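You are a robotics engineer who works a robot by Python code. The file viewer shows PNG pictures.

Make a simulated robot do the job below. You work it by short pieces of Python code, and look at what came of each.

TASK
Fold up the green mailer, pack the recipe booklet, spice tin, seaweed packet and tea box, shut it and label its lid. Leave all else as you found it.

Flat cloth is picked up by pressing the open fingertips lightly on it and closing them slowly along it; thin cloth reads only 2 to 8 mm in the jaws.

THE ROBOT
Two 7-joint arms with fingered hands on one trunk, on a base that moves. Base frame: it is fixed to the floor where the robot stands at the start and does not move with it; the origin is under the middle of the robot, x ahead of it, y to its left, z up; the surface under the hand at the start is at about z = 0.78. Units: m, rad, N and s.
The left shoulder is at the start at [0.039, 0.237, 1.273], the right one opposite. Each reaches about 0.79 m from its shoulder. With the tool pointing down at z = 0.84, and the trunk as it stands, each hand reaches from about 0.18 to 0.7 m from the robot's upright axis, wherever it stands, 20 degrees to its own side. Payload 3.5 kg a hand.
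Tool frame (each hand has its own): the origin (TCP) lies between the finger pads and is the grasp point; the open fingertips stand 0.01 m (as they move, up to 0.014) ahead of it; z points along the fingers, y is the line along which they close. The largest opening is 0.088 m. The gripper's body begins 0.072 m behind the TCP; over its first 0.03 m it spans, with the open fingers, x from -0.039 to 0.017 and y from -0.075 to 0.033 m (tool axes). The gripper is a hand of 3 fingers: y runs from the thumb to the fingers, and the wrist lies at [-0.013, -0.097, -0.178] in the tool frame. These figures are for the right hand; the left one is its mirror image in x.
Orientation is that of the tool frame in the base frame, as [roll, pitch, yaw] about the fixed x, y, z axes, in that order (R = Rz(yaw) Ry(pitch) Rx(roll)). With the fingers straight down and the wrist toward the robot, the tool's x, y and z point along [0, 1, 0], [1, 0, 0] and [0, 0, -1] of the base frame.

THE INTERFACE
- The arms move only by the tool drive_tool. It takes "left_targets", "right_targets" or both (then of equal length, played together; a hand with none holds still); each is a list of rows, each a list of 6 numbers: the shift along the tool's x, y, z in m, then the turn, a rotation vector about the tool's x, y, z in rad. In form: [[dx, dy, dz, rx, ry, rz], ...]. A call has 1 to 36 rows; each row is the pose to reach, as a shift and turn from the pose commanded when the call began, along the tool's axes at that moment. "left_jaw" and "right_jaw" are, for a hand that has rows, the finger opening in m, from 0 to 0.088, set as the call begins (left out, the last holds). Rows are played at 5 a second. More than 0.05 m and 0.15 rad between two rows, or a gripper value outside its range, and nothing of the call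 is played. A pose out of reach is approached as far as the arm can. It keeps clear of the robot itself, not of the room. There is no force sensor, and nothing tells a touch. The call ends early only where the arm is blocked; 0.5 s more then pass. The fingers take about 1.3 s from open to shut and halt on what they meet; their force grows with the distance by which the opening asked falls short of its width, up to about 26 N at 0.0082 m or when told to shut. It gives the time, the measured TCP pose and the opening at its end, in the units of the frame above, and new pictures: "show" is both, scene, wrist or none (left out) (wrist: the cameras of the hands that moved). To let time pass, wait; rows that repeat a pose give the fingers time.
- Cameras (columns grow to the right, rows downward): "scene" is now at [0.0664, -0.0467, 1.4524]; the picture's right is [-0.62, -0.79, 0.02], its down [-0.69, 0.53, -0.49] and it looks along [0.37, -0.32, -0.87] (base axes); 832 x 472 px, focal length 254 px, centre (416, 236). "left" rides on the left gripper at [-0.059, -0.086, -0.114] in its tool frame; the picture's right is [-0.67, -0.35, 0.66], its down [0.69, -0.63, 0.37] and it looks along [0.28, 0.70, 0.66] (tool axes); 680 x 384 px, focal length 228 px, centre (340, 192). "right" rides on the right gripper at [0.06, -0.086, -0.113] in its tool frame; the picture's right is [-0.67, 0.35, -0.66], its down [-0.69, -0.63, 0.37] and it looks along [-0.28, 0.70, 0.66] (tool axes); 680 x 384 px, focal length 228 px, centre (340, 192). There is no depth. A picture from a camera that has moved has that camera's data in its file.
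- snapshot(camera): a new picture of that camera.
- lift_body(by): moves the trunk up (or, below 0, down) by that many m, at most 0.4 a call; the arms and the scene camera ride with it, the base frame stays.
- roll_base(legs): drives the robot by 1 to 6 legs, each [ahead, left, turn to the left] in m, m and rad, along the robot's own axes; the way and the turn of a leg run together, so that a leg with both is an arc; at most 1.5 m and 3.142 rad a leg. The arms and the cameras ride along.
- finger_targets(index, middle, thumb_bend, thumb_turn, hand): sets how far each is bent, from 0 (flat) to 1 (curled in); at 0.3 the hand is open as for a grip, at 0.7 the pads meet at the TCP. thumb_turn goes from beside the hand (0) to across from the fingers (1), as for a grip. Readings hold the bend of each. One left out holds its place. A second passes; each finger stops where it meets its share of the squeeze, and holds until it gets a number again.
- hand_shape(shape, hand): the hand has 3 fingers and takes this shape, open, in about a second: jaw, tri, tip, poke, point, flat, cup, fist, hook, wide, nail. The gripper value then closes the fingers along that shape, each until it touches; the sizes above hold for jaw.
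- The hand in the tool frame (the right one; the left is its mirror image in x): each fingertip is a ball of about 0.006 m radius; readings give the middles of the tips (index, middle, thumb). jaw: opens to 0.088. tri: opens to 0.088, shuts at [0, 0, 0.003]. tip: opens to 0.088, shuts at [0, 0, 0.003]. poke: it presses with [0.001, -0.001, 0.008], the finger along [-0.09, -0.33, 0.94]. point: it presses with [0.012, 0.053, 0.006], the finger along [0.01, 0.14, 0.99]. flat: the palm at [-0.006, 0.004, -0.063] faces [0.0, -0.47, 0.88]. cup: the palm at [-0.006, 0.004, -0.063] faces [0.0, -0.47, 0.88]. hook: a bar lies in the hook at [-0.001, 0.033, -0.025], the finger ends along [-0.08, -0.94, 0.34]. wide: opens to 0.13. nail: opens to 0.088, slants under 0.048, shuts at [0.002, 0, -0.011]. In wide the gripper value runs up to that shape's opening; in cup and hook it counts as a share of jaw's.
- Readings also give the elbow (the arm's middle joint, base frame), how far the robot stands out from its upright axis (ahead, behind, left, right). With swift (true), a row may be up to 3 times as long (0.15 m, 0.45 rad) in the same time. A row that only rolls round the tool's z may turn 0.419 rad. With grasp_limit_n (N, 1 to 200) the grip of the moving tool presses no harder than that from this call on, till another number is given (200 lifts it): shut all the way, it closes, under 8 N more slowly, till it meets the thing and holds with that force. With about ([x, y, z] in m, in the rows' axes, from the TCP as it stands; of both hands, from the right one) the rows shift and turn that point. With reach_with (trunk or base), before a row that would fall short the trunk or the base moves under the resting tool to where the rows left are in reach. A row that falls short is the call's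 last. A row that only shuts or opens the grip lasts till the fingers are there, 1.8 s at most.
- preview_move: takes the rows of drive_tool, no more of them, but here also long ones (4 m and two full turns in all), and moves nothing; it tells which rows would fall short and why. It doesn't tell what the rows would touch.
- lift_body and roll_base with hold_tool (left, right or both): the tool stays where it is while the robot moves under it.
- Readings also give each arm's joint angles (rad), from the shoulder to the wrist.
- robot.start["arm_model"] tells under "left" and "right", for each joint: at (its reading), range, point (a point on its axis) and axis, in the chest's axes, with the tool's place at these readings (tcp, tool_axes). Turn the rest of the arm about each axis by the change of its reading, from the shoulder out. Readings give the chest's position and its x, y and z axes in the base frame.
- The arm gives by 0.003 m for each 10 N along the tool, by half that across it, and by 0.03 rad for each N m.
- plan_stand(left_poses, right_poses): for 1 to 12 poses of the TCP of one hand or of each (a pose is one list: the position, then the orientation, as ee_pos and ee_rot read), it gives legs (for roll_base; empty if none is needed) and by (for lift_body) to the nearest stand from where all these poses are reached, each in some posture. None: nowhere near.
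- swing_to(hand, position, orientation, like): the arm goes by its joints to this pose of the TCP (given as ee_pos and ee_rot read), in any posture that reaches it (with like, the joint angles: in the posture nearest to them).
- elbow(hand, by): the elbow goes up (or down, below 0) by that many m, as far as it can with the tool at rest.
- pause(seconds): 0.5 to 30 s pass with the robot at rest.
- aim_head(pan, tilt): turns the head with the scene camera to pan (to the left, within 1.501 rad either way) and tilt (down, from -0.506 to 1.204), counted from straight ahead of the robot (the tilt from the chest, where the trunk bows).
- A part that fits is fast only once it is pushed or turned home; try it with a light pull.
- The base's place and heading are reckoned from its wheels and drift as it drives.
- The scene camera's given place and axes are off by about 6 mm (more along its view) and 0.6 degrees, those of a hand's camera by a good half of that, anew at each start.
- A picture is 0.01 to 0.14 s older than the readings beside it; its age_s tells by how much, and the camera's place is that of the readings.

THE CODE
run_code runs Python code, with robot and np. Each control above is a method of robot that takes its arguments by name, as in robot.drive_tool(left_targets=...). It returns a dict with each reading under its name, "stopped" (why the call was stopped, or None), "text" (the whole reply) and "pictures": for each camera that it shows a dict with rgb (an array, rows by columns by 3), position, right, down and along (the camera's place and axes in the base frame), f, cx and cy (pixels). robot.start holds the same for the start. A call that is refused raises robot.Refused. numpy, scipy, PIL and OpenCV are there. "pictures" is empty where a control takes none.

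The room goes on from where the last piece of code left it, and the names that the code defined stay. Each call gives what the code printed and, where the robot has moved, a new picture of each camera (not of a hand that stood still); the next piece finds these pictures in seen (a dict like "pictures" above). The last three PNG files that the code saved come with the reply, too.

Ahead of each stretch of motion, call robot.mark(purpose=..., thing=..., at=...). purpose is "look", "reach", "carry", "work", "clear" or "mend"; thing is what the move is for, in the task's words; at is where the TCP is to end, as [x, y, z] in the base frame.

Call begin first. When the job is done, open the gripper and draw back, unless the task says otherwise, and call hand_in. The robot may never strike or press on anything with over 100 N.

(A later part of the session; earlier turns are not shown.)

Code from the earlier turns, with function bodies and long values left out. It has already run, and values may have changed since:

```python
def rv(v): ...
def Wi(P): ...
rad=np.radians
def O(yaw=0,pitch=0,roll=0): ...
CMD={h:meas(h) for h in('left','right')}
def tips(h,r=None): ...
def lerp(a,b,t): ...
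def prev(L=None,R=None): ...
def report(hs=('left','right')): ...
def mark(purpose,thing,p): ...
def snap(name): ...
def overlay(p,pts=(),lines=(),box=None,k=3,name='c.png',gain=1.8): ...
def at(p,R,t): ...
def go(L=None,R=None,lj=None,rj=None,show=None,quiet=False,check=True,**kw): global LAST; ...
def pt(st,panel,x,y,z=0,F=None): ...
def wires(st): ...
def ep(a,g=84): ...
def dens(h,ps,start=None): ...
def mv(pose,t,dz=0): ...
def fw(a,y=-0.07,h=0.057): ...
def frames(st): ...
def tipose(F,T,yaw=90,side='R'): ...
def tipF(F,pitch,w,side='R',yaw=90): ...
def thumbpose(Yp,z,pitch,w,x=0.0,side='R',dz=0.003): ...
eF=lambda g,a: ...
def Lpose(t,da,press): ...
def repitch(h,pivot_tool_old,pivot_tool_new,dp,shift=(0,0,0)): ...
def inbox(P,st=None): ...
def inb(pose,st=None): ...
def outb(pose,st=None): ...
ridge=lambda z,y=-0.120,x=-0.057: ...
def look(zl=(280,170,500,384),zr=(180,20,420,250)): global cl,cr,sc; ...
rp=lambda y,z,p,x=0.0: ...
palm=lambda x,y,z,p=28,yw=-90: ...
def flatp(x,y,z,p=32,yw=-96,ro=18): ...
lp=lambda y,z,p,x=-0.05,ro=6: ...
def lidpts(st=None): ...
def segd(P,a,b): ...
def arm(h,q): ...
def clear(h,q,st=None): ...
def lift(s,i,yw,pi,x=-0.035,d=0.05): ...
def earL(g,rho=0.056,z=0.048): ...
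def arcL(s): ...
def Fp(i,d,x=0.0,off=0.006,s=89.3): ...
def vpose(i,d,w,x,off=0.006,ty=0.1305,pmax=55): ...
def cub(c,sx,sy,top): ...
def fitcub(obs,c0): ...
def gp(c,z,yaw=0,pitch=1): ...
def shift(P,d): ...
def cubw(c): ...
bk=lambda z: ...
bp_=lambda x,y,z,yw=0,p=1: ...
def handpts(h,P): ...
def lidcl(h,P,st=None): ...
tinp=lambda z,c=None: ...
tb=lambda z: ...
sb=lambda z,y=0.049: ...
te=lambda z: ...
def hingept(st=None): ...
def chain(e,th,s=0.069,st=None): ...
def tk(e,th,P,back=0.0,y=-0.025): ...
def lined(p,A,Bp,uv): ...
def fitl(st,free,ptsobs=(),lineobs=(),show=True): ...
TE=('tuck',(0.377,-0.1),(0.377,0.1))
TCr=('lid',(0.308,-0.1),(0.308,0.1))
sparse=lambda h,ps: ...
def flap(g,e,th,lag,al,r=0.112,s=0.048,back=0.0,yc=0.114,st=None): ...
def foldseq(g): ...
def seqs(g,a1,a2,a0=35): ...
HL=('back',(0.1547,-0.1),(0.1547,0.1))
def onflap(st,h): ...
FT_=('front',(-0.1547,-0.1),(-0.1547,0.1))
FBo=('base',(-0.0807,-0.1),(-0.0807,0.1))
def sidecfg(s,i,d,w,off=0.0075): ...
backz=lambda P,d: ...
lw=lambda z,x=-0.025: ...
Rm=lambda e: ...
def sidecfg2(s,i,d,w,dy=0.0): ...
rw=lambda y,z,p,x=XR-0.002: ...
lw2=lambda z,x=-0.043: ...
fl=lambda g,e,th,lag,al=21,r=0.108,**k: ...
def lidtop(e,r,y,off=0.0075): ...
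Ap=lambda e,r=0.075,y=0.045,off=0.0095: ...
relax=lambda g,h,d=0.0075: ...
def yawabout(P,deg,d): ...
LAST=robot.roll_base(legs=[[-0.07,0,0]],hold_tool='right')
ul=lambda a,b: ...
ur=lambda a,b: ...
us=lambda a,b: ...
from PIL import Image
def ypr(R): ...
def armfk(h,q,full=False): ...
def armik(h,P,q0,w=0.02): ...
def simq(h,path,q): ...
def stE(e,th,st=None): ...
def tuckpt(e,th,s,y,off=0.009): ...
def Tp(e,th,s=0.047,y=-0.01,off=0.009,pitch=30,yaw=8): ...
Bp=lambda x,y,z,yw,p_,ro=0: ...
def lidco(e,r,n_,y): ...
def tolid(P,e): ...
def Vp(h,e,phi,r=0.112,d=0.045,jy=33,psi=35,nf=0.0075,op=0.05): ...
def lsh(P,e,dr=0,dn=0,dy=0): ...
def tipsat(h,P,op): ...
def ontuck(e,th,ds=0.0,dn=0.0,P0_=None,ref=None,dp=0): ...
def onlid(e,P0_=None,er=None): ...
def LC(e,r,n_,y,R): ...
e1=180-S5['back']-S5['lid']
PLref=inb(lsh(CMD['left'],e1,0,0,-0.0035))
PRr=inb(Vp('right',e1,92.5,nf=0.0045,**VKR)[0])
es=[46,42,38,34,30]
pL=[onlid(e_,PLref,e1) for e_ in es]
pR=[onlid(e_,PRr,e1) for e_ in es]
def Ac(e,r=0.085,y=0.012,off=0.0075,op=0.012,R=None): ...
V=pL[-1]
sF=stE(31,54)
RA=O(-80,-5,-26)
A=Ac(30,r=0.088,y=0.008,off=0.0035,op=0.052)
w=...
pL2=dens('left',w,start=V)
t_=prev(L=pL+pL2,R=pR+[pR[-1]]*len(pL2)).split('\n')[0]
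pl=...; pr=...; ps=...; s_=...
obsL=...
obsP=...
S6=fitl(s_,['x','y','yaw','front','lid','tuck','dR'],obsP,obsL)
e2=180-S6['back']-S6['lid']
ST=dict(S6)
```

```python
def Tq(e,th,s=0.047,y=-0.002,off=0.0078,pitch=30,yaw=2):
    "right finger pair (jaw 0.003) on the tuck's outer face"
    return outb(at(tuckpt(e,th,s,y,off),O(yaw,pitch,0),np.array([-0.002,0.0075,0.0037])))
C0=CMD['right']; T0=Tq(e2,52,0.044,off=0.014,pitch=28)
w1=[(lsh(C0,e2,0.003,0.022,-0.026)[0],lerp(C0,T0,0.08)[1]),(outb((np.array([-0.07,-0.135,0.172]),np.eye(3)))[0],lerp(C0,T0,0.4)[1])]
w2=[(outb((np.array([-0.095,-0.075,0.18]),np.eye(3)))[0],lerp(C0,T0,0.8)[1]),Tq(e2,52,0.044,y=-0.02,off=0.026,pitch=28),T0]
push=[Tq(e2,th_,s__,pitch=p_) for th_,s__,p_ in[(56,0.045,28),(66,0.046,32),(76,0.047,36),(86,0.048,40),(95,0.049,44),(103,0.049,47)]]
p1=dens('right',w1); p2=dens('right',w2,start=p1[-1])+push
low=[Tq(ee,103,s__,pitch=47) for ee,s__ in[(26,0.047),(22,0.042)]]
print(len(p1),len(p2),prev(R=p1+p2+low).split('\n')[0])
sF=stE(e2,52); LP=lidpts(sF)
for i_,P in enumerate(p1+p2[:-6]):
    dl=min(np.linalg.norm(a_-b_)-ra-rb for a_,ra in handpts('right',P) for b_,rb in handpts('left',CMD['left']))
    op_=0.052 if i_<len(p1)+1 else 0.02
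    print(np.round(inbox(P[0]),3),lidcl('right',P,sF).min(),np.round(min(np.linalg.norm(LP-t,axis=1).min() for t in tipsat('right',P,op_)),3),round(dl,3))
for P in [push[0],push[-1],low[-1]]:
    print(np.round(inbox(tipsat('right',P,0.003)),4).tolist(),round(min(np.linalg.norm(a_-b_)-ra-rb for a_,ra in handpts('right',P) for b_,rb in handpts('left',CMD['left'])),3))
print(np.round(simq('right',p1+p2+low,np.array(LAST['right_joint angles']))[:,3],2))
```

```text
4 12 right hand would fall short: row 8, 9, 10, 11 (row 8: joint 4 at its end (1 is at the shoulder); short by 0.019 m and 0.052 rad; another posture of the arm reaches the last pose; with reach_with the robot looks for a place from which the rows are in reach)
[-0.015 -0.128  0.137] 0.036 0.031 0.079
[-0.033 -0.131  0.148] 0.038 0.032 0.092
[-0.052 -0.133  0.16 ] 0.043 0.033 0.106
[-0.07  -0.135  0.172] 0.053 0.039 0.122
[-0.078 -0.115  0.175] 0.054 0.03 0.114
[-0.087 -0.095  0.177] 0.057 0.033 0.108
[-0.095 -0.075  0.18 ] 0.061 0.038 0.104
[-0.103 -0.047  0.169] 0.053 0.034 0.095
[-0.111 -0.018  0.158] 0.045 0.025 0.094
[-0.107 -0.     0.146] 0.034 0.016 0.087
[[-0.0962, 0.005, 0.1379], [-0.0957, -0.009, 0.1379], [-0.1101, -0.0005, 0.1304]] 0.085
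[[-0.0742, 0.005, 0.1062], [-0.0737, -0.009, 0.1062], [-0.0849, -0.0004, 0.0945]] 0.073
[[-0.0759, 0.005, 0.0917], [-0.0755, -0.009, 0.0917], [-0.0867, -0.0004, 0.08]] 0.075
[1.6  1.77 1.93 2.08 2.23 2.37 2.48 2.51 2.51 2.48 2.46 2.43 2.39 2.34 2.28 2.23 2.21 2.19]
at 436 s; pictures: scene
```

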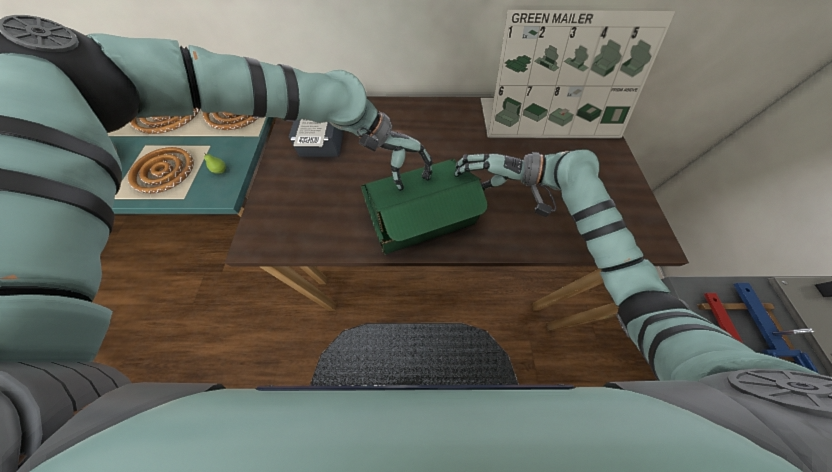

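```python
def Tq(e,th,s=0.047,y=-0.002,off=0.0078,pitch=30,yaw=34,roll=-8):
    "leading right fingertip (jaw 0.003) on the tuck's outer face"
    R=O(yaw,pitch,roll); a=rad(e-th); n_=np.array([np.sin(a),0,np.cos(a)]); t3=tipsat('right',(np.zeros(3),R),0.003)
    m=t3[:2].mean(0); p=tuckpt(e,th,s,y,off)-m; p+=n_*(m@n_-(t3@n_).min())
    return outb((p,R))
T0=Tq(e2,52,0.044,off=0.014,pitch=24)
w1=[(lsh(C0,e2,0.003,0.022,-0.026)[0],lerp(C0,T0,0.08)[1]),(outb((np.array([-0.06,-0.135,0.168]),np.eye(3)))[0],lerp(C0,T0,0.4)[1])]
w2=[(outb((np.array([-0.085,-0.08,0.175]),np.eye(3)))[0],lerp(C0,T0,0.75)[1]),Tq(e2,52,0.040,y=-0.022,off=0.024,pitch=24),T0]
push=[Tq(e2,th_,s__,pitch=p_) for th_,s__,p_ in[(56,0.045,25),(66,0.046,30),(76,0.047,35),(86,0.048,40),(95,0.049,44),(103,0.049,47)]]
p1=dens('right',w1); p2=dens('right',w2,start=p1[-1])+push
low=[Tq(ee,103,s__,pitch=47) for ee,s__ in[(26,0.047),(22,0.042)]]
print(len(p1),len(p2),prev(R=p1+p2+low).split('\n')[0])
for i_,P in enumerate(p1+p2[:-6]):
    op_=0.052 if i_<len(p1)+1 else 0.02
    print(np.round(inbox(P[0]),3),lidcl('right',P,sF).min(),np.round(min(np.linalg.norm(LP-t,axis=1).min() for t in tipsat('right',P,op_)),3))
for P,s_ in [(push[0],stE(e2,56)),(push[-1],stE(e2,103)),(low[-1],stE(22,103))]:
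    print(np.round(inbox(tipsat('right',P,0.003)),4).tolist(),lidcl('right',P,s_),round(min(np.linalg.norm(a_-b_)-ra-rb for a_,ra in handpts('right',P) for b_,rb in handpts('left',CMD['left'])),3))
print(np.round(simq('right',p1+p2+low,np.array(LAST['right_joint angles']))[:,3],2))
```

```text
3 11 every row is in reach
[-0.015 -0.128  0.137] 0.036 0.03
[-0.037 -0.132  0.152] 0.039 0.032
[-0.06  -0.135  0.168] 0.048 0.034
[-0.072 -0.107  0.172] 0.05 0.028
[-0.085 -0.08   0.175] 0.054 0.031
[-0.096 -0.052  0.167] 0.048 0.026
[-0.108 -0.025  0.158] 0.043 0.024
[-0.107 -0.005  0.148] 0.033 0.014
[[-0.1001, 0.004, 0.1373], [-0.0931, -0.008, 0.1391], [-0.1096, -0.0084, 0.1312]] [0.129 0.154 0.142 0.095 0.067 0.054 0.054 0.025] 0.088
[[-0.0802, 0.0041, 0.1059], [-0.0736, -0.0081, 0.1072], [-0.0869, -0.0063, 0.0947]] [0.144 0.165 0.144 0.098 0.066 0.042 0.063 0.014] 0.08
[[-0.0823, 0.0041, 0.091], [-0.0757, -0.0081, 0.0923], [-0.089, -0.0063, 0.0798]] [0.147 0.168 0.143 0.097 0.063 0.036 0.064 0.007] 0.083
[1.57 1.76 1.93 2.12 2.28 2.38 2.46 2.45 2.43 2.4  2.35 2.29 2.24 2.19 2.17 2.15]
at 436 s; pictures: scene
```

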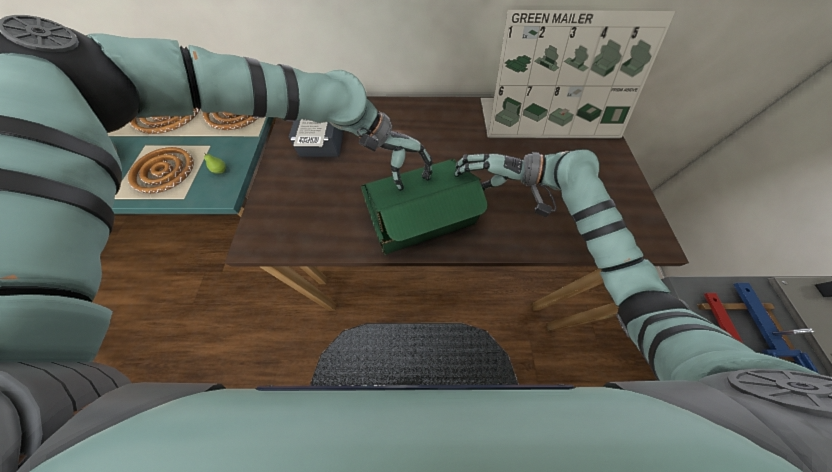

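```python
push[-1]=Tq(e2,104,0.049,pitch=47)
p2=p2[:-1]+[push[-1]]
mark('reach','mailer tuck flap',T0[0])
go(R=p1,quiet=True)
mark('work','mailer tuck flap',p2[-1][0])
go(R=p2,rj=0.003); report(['left'])
pl=snap('left'); pr=snap('right'); ps=snap('scene')
s_=stE(e2,102)
overlay(pr,[],wires(s_),(0,0,440,384),2.5,'/tmp/a.png',1.9)
overlay(ps,[],wires(s_),(350,130,510,270),6,'/tmp/b.png',1.9)
Image.fromarray(pl['rgb']).save('/tmp/c.png')
```

```text
NOTE ["right joints allow a turn about the tool's z of: [2.269, -3.84]"]
NOTE ["right joints allow a turn about the tool's z of: [0.698, -2.793]"]
t 439.4
right tcp [-0.1323 -0.0392  0.1035] err mm [0.2 0.5 1. ] rot [-0.3  0.2  0.1] open 0.0039 jaw [0.71, 0.71, 0.68, 1.0]
   tipsW [[-0.1327, -0.0315, 0.1047], [-0.1239, -0.0424, 0.1066], [-0.1331, -0.0408, 0.0989]] tool [[0.0052, 0.0051, 0.0029], [-0.0087, 0.0038, 0.0008], [0.0, -0.0046, 0.0019]] q [0.099, 0.614, -0.574, 2.204, 0.632, -0.368, -0.045]
left tcp [-0.0551  0.011   0.1278] err mm [-0.4 -0.8  1.6] rot [-0.3 -0.1  0. ] open 0.0524 jaw [0.47, 0.46, 0.45, 1.0]
   tipsW [[-0.0432, -0.0192, 0.1254], [-0.0329, -0.0119, 0.119], [-0.0734, 0.0385, 0.1285]] tool [[-0.0053, 0.032, 0.0023], [0.0089, 0.0318, 0.0026], [-0.0002, -0.033, 0.0024]] q [1.696, 0.75, -1.794, 1.515, 2.588, -0.667, -0.117]
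at 439 s; pictures: scene, right, a.png, b.png, c.png
```

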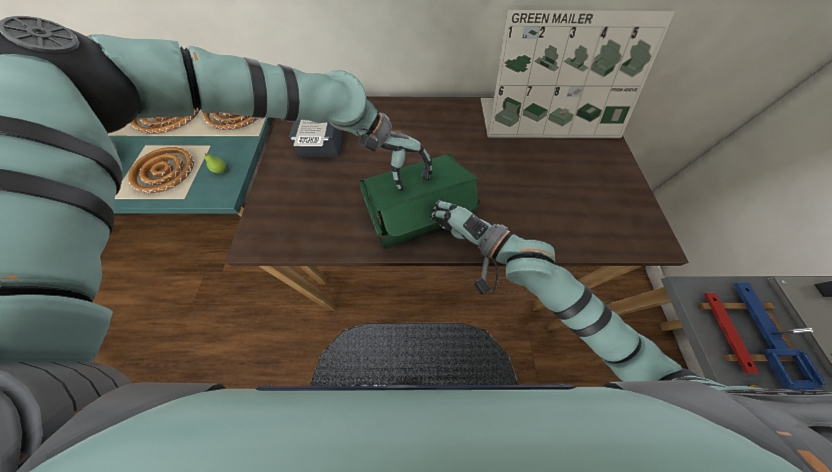

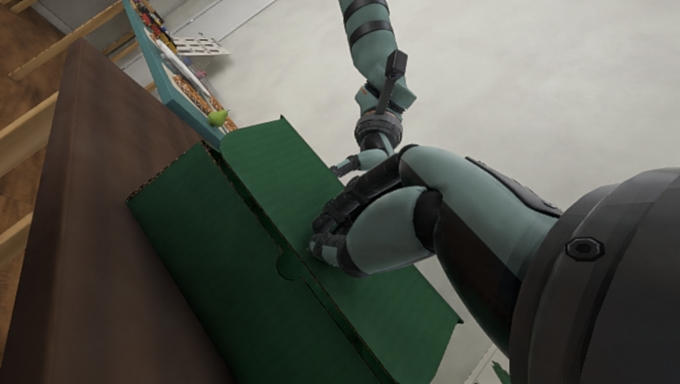

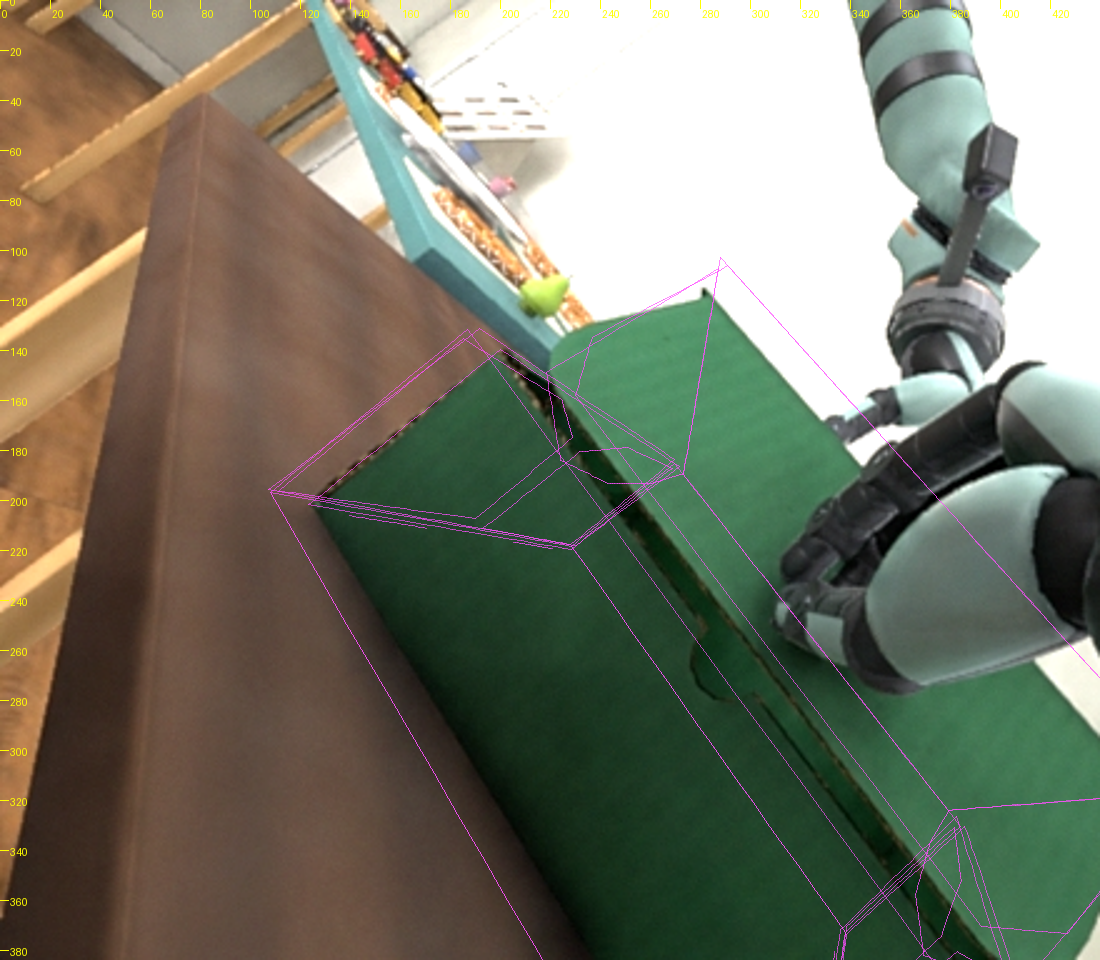

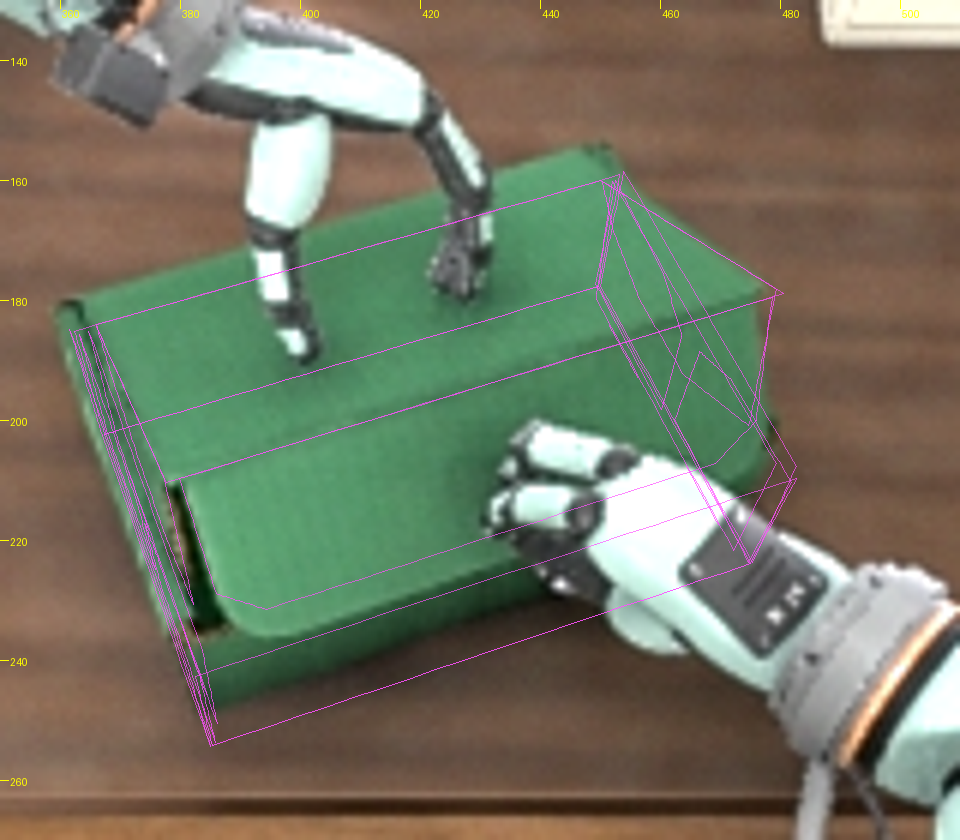

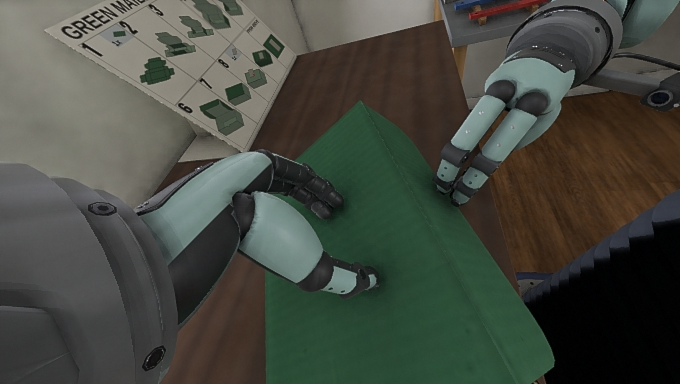

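```python
obsL=[(pr,(256,198),*TE),(pr,(360,339),*TE),(pr,(264,226),*FT_),(pr,(340,326),*FT_),(pr,(224,368),*FBo),(ps,(416.7,230.5),*TE),(pl,(266,330),*HL),(pl,(480,300),*TCr)]
obsP=[(pr,(125.6,202),'base',-0.0822,0.123),(pr,(201.2,140),'front',-0.1547,0.1215),(pr,(282,116),'lid',0.308,0.1135),(pr,(462,322),'lid',0.308,-0.1135),(ps,(378.3,210.3),'lid',0.308,0.1135),(ps,(476.7,177.8),'lid',0.308,-0.1135),(ps,(450,154.5),'back',0.1547,-0.1215),(ps,(360.3,180.8),'back',0.1547,0.1215),(ps,(385.5,248),'base',-0.0822,0.123),(pl,(361,101),'lid',0.308,-0.1135)]
S7=fitl(s_,['x','y','yaw','front','lid','tuck'],obsP,obsL); e3=180-S7['back']-S7['lid']; print(e3)
ST=dict(S7)
print(np.round([tolid(t,e3) for t in inbox(tips('left'))],4).tolist())
c_,tp_=chain(e3,ST['tuck']); a_=rad(e3-ST['tuck']); print('tip',tp_)
print('right tips s,off',[np.round([(t[[0,2]]-c_)@[-np.cos(a_),np.sin(a_)],(t[[0,2]]-c_)@[np.sin(a_),np.cos(a_)],t[1]],4).tolist() for t in inbox(tips('right'))])
overlay(pr,[],wires(ST),(80,80,480,384),2.6,'/tmp/a.png',2.4)
```

```text
{'x': -0.0422, 'y': -0.0013, 'yaw': 22.1425, 'front': 88.0327, 'lid': 64.6947, 'tuck': 78.5288} res [-3.9 -1.9 -0.9  1.3 -1.1 -1.5  2.5  3.  -0.3  0.9  1.5  0.4  0.   0.2  0.3  1.2 -0.9  2.7 -0.3  0.2  1.7 -1.6 -0.3  0.1 -4.1 -0.4  4.5 -5.4]
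25.16164067580182
[[0.1017, 0.0091, -0.0161], [0.0878, 0.0084, -0.0133], [0.1086, 0.0091, 0.0487]]
tip [-0.0994  0.0838]
right tips s,off [[0.0497, 0.0091, 0.0062], [0.0458, 0.0069, -0.0072], [0.0567, 0.0087, -0.0023]]
at 439 s; pictures: a.png
```

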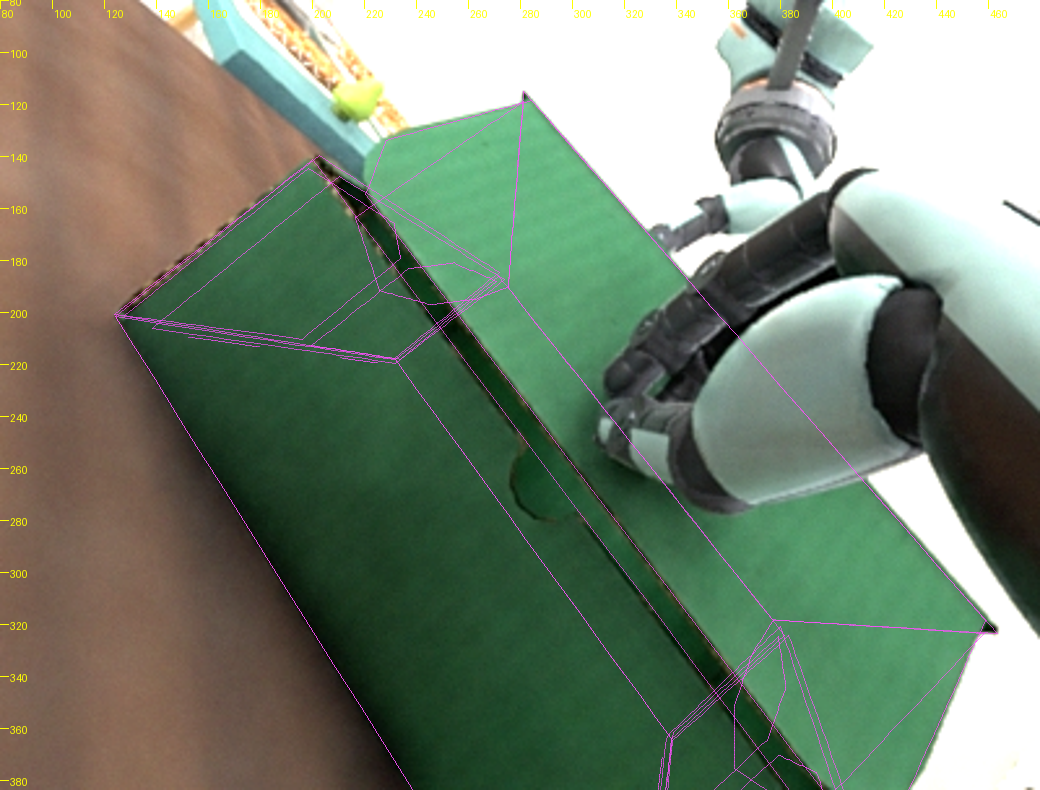

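```python
from scipy.optimize import brentq
OP=0.078; wv=0.0452
TFm=np.array([0.002,wv,0.003]); TTh=np.array([0,-wv,0.0015])
def Cc(e,xf=0.0895,zf=0.058,yf=-0.002,yt=0.03,lam=35,n_t=0.0078):
    F=np.array([xf,yf,zf]); r=brentq(lambda r:np.linalg.norm(lidco(e,r,n_t,yt)-F)-2*wv,0.02,0.14); Th=lidco(e,r,n_t,yt)
    ty=(F-Th)/np.linalg.norm(F-Th); z0=np.array([0,0,-1.])-ty*(-ty[2]); z0/=np.linalg.norm(z0); x0=np.cross(ty,z0)
    tz=np.cos(rad(lam))*z0-np.sin(rad(lam))*x0; R=np.array([np.cross(ty,tz),ty,tz]).T
    return outb((Th-R@TTh,R)),r
def t3L(P): return inbox(P[0]+np.array([[-0.005,wv,0.003],[0.009,wv,0.003],TTh])@P[1].T)
qL=np.array(LAST['left_joint angles'])
for yt,lam in((0.03,20),(0.03,35),(0.04,25),(0.045,15)):
    P,r_=Cc(30,yt=yt,lam=lam); q_,er,ea=armik('left',P,qL)
    dl=min(np.linalg.norm(a_-b_)-ra-rb for a_,ra in handpts('left',P) for b_,rb in handpts('right',CMD['right']))
    print(yt,lam,round(r_,4),ypr(inb(P)[1]),np.round(inb(P)[1][:,2],2),np.round(t3L(P),4).tolist(),np.round(q_,2),round(er,4),lidcl('left',P,stE(30,80)),round(dl,3))
print(ypr(inb(CMD['left'])[1]),np.round(t3L(CMD['left']),4).tolist(),np.round([tolid(t,e3) for t in t3L(CMD['left'])],4).tolist())
```

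```text
0.03 20 0.067 [-26.9 -38.5 -20. ] [-0.68 -0.04 -0.74] [[0.0873, -0.0067, 0.0582], [0.0906, 0.0063, 0.0545], [0.0264, 0.03, 0.1143]] [ 1.83  0.43 -2.18  1.05  2.83 -0.95  0.87] 0.0 [0.111 0.143 0.141 0.093 0.059 0.036 0.049 0.013] 0.134
0.03 35 0.067 [-26.9 -38.5 -35. ] [-0.71 -0.28 -0.64] [[0.0882, -0.0069, 0.0593], [0.0889, 0.0056, 0.053], [0.0264, 0.03, 0.1143]] [ 1.76  0.56 -2.1   1.17  2.86 -0.75  0.81] 0.0 [0.118 0.144 0.127 0.082 0.053 0.034 0.045 0.011] 0.139
0.04 25 0.0624 [-35.4 -36.6 -25. ] [-0.69 -0.03 -0.73] [[0.0869, -0.0065, 0.0586], [0.0913, 0.0059, 0.0539], [0.0304, 0.04, 0.112]] [ 1.78  0.48 -2.1   1.05  2.83 -0.95  0.72] 0.0 [0.111 0.144 0.141 0.092 0.058 0.036 0.049 0.013] 0.14
0.045 15 0.0595 [-39.7 -35.5 -15. ] [-0.6   0.16 -0.79] [[0.0861, -0.006, 0.0579], [0.0931, 0.0058, 0.0549], [0.0329, 0.045, 0.1105]] [ 1.82  0.4  -2.13  0.99  2.75 -1.04  0.69] 0.0 [0.1   0.138 0.145 0.095 0.061 0.037 0.049 0.011] 0.126
[-80.5  -5.  -26. ] [[-0.005, -0.0284, 0.1217], [0.0074, -0.0258, 0.1156], [-0.0147, 0.0613, 0.1288]] [[0.0977, 0.0069, -0.0284], [0.0839, 0.0066, -0.0258], [0.1095, 0.0091, 0.0613]]
at 439 s; pictures: none, as the robot has not moved
```

```python
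CK=dict(yt=0.03,lam=32)
CF,rF=Cc(30,**CK); CFb=Cc(30,xf=0.095,zf=0.062,**CK)[0]
R0_=inb(CMD['left'])[1]
def onth(e,r,y,R,n_t=0.009): return outb((lidco(e,r,n_t,y)-R@TTh,R))
w=[onth(e3,0.098,0.052,O(-62,-3,-28)),onth(26,0.08,0.04,O(-40,-10,-30)),onth(27.5,0.066,0.033,O(-29,-22,-31)),CFb,CF]
pL=dens('left',w)
def boxcl(t,e):
    h_=hingept(); q=tolid(t,e)
    d1=q[1] if q[0]>0 else np.hypot(q[0],q[1]); d2=t[0]-h_[0] if t[2]<h_[1] else np.hypot(t[0]-h_[0],t[2]-h_[1])
    return (d1 if q[0]>0 and q[1]>-0.005 else d2)-0.0075
for P in pL: print(np.round(t3L(P),3).tolist(),[round(boxcl(t,e3+1),4) for t in t3L(P)])
print(len(pL),prev(L=pL).split('\n')[0])
print(np.round(inbox(CMD['right'][0]),4),np.round(inbox(Tq(e3,78.5,0.048,pitch=47)[0]),4))
push=[Tq(ee,th_,0.049,pitch=p_) for ee,th_,p_ in[(27,84,47),(28.5,91,47),(29,99,48),(29,107,49)]]
print([np.round(inbox(P[0]),4).tolist() for P in push],prev(R=push).split('\n')[0])
```

```text
[[0.008, -0.03, 0.121], [0.02, -0.026, 0.115], [-0.011, 0.059, 0.127]] [np.float64(0.0029), np.float64(0.0026), np.float64(-0.0004)]
[[0.021, -0.03, 0.121], [0.032, -0.025, 0.114], [-0.008, 0.056, 0.125]] [np.float64(0.0081), np.float64(0.0074), np.float64(-0.0004)]
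[[0.034, -0.03, 0.12], [0.044, -0.024, 0.114], [-0.004, 0.052, 0.124]] [np.float64(0.0132), np.float64(0.012), np.float64(-0.0002)]
[[0.049, -0.028, 0.114], [0.058, -0.02, 0.108], [0.001, 0.049, 0.122]] [np.float64(0.0147), np.float64(0.0129), np.float64(-0.0)]
[[0.063, -0.025, 0.109], [0.072, -0.016, 0.102], [0.006, 0.045, 0.119]] [np.float64(0.016), np.float64(0.0135), np.float64(0.0005)]
[[0.078, -0.021, 0.103], [0.085, -0.011, 0.096], [0.013, 0.04, 0.117]] [np.float64(0.0169), np.float64(0.0138), np.float64(0.0013)]
[[0.085, -0.018, 0.095], [0.09, -0.008, 0.088], [0.017, 0.038, 0.116]] [np.float64(0.0132), np.float64(0.0097), np.float64(0.0017)]
[[0.091, -0.015, 0.087], [0.096, -0.004, 0.081], [0.021, 0.035, 0.114]] [np.float64(0.0096), np.float64(0.0091), np.float64(0.0023)]
[[0.097, -0.012, 0.08], [0.101, -0.0, 0.073], [0.026, 0.033, 0.112]] [np.float64(0.0104), np.float64(0.0128), np.float64(0.003)]
[[0.096, -0.01, 0.071], [0.098, 0.003, 0.065], [0.027, 0.032, 0.113]] [np.float64(0.0077), np.float64(0.0101), np.float64(0.0038)]
[[0.094, -0.007, 0.063], [0.095, 0.006, 0.057], [0.028, 0.03, 0.113]] [np.float64(0.0055), np.float64(0.0068), np.float64(0.0047)]
[[0.088, -0.007, 0.059], [0.089, 0.006, 0.053], [0.026, 0.03, 0.114]] [np.float64(-0.0), np.float64(0.0012), np.float64(0.0048)]
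12 every row is in reach
[-0.0981 -0.0015  0.1025] [-0.1028 -0.0043  0.103 ]
[[-0.0991, -0.0043, 0.1044], [-0.0939, -0.0043, 0.1048], [-0.0881, -0.0043, 0.1021], [-0.0821, -0.0042, 0.0987]] every row is in reach
at 439 s; pictures: scene
```

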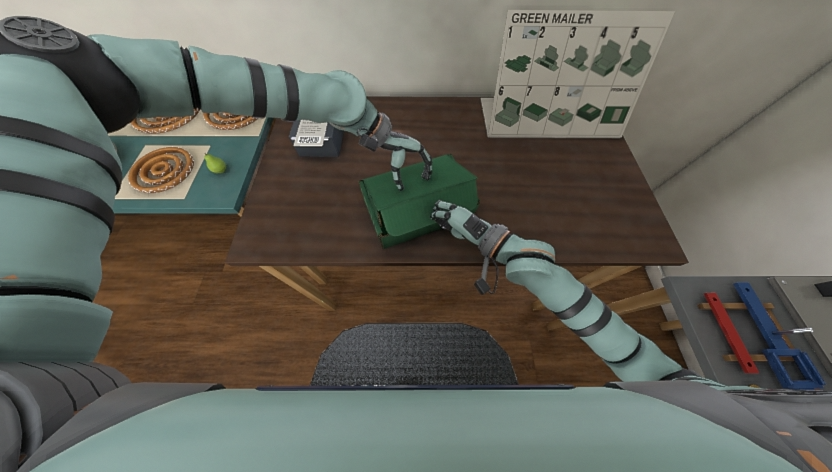

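```python
CFb=shift(Cc(30,xf=0.095,zf=0.062,**CK)[0],rv([0,0,rad(ST['yaw'])])@np.array([0.004,0,-0.002]))
w=[onth(e3,0.098,0.052,O(-62,-3,-28),0.0085),onth(26,0.078,0.04,O(-40,-10,-30),0.0085),onth(27.5,0.062,0.033,O(-29,-22,-31),0.0085),CFb,lerp(CFb,CF,0.6),CF]
pL=dens('left',w)
mark('work','mailer back wall (brace)',CF[0])
go(L=pL,lj=OP); report(['right'])
pl=snap('left'); pr=snap('right'); ps=snap('scene')
overlay(pr,[],wires(ST),(80,80,480,384),2.6,'/tmp/a.png',2.4)
overlay(ps,[],wires(ST),(350,130,510,270),6,'/tmp/b.png',1.9)
```

```text
NOTE ["left joints allow a turn about the tool's z of: [1.396, -1.047]"]
t 442.6
left tcp [0.0093 0.0338 0.0901] err mm [ 2.2 -0.4  3. ] rot [ 0.2 -0.4  0.2] open 0.0794 jaw [0.33, 0.34, 0.33, 0.98]
   tipsW [[0.0462, 0.0254, 0.061], [0.0417, 0.0376, 0.0567], [-0.0285, 0.0349, 0.1172]] tool [[-0.0049, 0.0474, 0.0028], [0.0087, 0.0458, 0.0023], [-0.0005, -0.0464, 0.0026]] q [1.667, 0.618, -1.855, 1.187, 2.517, -0.892, 1.056]
right tcp [-0.1322 -0.0379  0.1022] err mm [ 0.3  1.9 -0.3] rot [-0.3  0.2  0.1] open 0.0025 jaw [0.69, 0.7, 0.69, 1.0]
   tipsW [[-0.1318, -0.0294, 0.1052], [-0.1212, -0.0389, 0.1054], [-0.1332, -0.0405, 0.0949]] tool [[0.005, 0.0071, 0.0025], [-0.0092, 0.0061, 0.0031], [-0.0002, -0.0072, 0.0031]] q [0.089, 0.602, -0.564, 2.208, 0.661, -0.379, -0.079]
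at 443 s; pictures: scene, left, a.png, b.png
```

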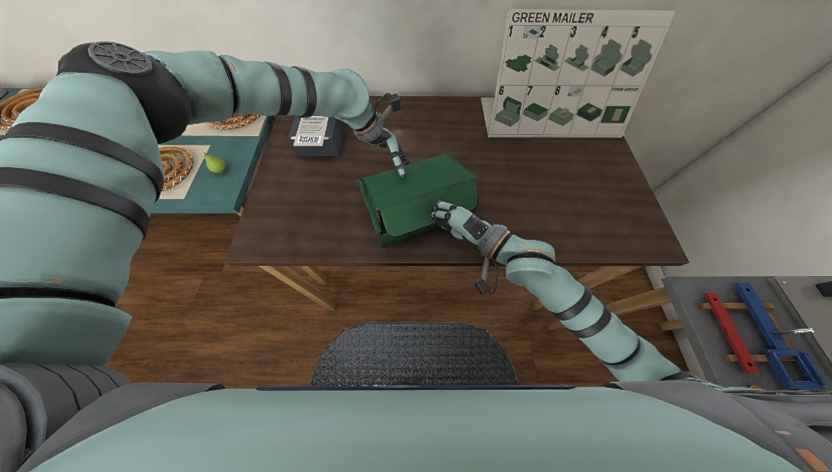

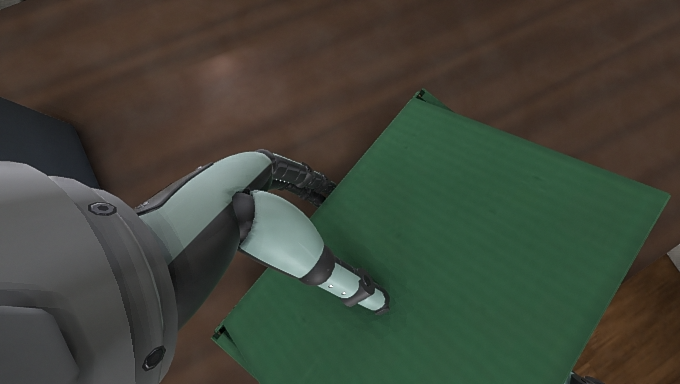

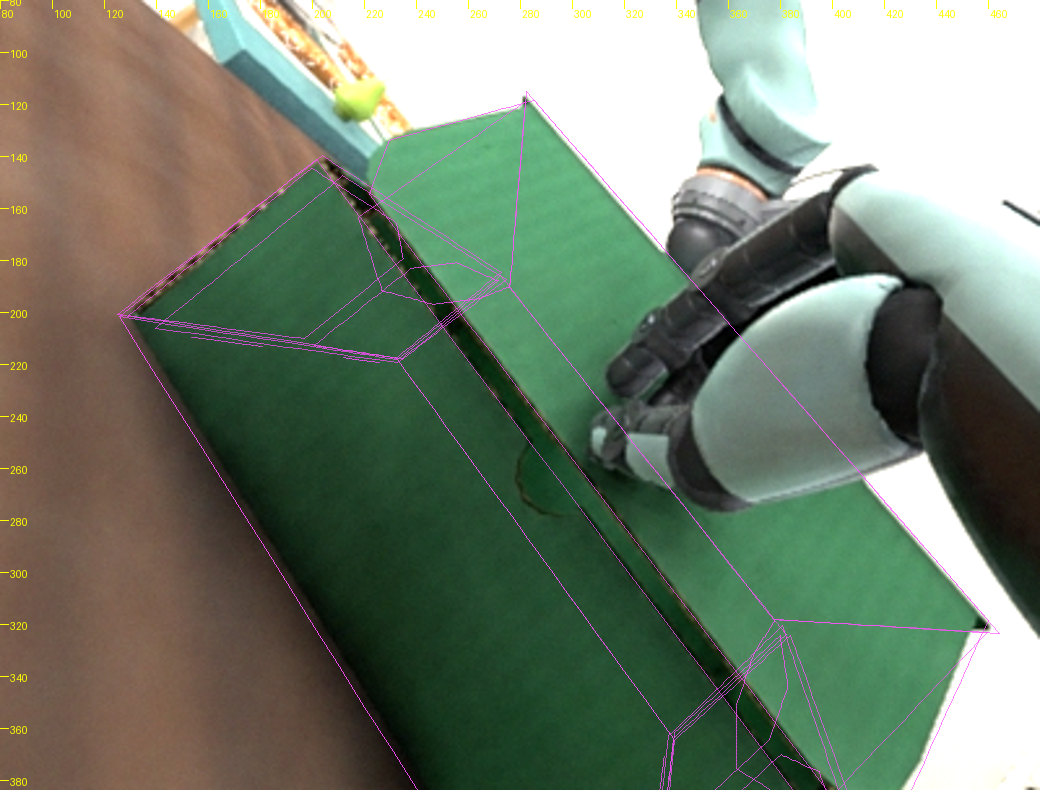

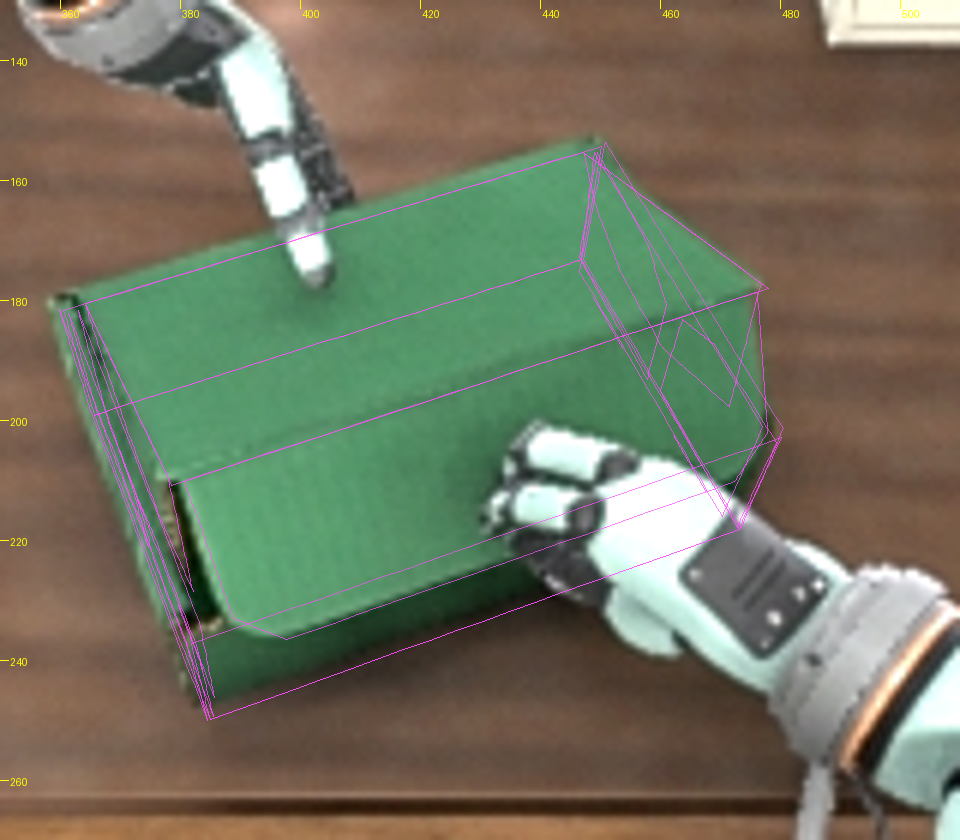

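```python
obsL=[(pr,(272,218.5),*TE),(pr,(376,357),*TE),(pr,(264,224),*FT_),(pr,(340,322),*FT_),(pr,(226,364),*FBo),(ps,(416.7,229.5),*TE),(pl,(360,160),*HL),(pl,(260,280),*HL),(pl,(620,292),*TCr)]
obsP=[(pr,(129.6,202),'base',-0.0822,0.123),(pr,(204,141.5),'front',-0.1547,0.1215),(pr,(282,117),'lid',0.308,0.1135),(pr,(460,321),'lid',0.308,-0.1135),(ps,(377.3,209.7),'lid',0.308,0.1135),(ps,(475.8,177.3),'lid',0.308,-0.1135),(ps,(448.6,153),'back',0.1547,-0.1215),(ps,(359.3,179.8),'back',0.1547,0.1215),(pl,(670,194),'lid',0.308,-0.1135),(pl,(420,90),'back',0.1547,-0.1215),(pl,(212,336),'back',0.1547,0.1215)]
S8=fitl(ST,['x','y','yaw','front','lid','tuck'],obsP,obsL); e3=180-S8['back']-S8['lid']; print(e3)
ST=dict(S8)
def state():
    e_=180-ST['back']-ST['lid']; c_,tp_=chain(e_,ST['tuck']); a_=rad(e_-ST['tuck']); print('e',round(e_,1),'tip',tp_,'front top X',round(-0.0807-0.074*np.cos(rad(ST['front'])),4))
    print('left',np.round(inbox(tips('left')),4).tolist(),np.round(tolid(inbox(tips('left'))[2],e_),4))
    print('right tips s,off',[np.round([(t[[0,2]]-c_)@[-np.cos(a_),np.sin(a_)],(t[[0,2]]-c_)@[np.sin(a_),np.cos(a_)],t[1]],4).tolist() for t in inbox(tips('right'))],np.round(inbox(tips('right')),4).tolist())
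state()
print(np.round(inbox(CMD['right'][0]),4),np.round(inbox(Tq(e3,ST['tuck'],0.048,pitch=47)[0]),4))
```

```text
{'x': -0.0378, 'y': 0.0033, 'yaw': 21.9849, 'front': 86.8009, 'lid': 64.8838, 'tuck': 79.7328} res [-0.6 -3.4 -0.7 -0.3 -0.4 -1.  -1.  -1.5 -1.4 -0.4  0.3 -0.6 -0.1  0.2 -0.3  0.4  1.1 -0.3  2.6  2.2  5.2 -1.4  0.6 -1.2 -1.6 -0.2 -7.9 -2.2  3.9  2.7 -4.4]
24.972483744551923
e 25.0 tip [-0.0983  0.0824] front top X -0.0848
left [[0.0861, -0.0109, 0.061], [0.0865, 0.0021, 0.0567], [0.0204, 0.0258, 0.1172]] [0.0727 0.0138 0.0258]
right tips s,off [[0.051, 0.0141, 0.0049], [0.0472, 0.0091, -0.0079], [0.0626, 0.0126, -0.0049]] [[-0.0994, 0.0049, 0.1052], [-0.0932, -0.0079, 0.1054], [-0.1049, -0.0049, 0.0949]]
[-0.104  -0.0045  0.1025] [-0.1022 -0.0043  0.1017]
at 443 s; pictures: none, as the robot has not moved
```

```python
bx=lambda P,d:shift(P,rv([0,0,rad(ST['yaw'])])@np.array(d))
push=[bx(Tq(ee,th_,0.048,pitch=p_),(dx,0,0)) for ee,th_,p_,dx in[(27,85,47,-0.001),(28.5,91,47,0),(29,98,48,0.001),(29,104,49,0.002)]]
print([np.round(inbox(P[0]),4).tolist() for P in push])
mark('work','mailer tuck flap',push[-1][0])
go(R=push); report(['left'])
pl=snap('left'); pr=snap('right'); ps=snap('scene')
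s_=stE(28,102)
overlay(pr,[],wires(s_),(80,80,480,384),2.6,'/tmp/a.png',2.4)
overlay(ps,[],wires(s_),(350,130,510,270),6,'/tmp/b.png',1.9)
overlay(pl,[],wires(s_),(180,60,680,384),2,'/tmp/c.png',1.6)
```

```text
[[-0.099, -0.0043, 0.1046], [-0.0934, -0.0043, 0.1057], [-0.0875, -0.0043, 0.1035], [-0.0821, -0.0042, 0.1008]]
NOTE ["right joints allow a turn about the tool's z of: [0.698, -2.793]"]
t 443.9
right tcp [-0.1136 -0.0304  0.1015] err mm [-1.3  1.   0.7] rot [-0.3 -0.  -0.1] open 0.0025 jaw [0.69, 0.7, 0.69, 1.0]
   tipsW [[-0.1135, -0.022, 0.1047], [-0.1026, -0.0306, 0.1061], [-0.1144, -0.0328, 0.0941]] tool [[0.005, 0.0071, 0.0025], [-0.0089, 0.0074, 0.0028], [-0.0002, -0.0072, 0.0031]] q [0.173, 0.616, -0.602, 2.126, 0.686, -0.29, -0.106]
left tcp [0.0093 0.0337 0.0898] err mm [ 2.2 -0.5  2.7] rot [ 0.2 -0.2  0.4] open 0.0786 jaw [0.34, 0.35, 0.33, 0.98]
   tipsW [[0.0439, 0.0258, 0.0615], [0.0399, 0.0378, 0.0564], [-0.0284, 0.0347, 0.117]] tool [[-0.0043, 0.0451, 0.0032], [0.0093, 0.0444, 0.003], [-0.0005, -0.0464, 0.0026]] q [1.665, 0.618, -1.857, 1.183, 2.52, -0.895, 1.058]
at 444 s; pictures: scene, right, a.png, b.png, c.png
```

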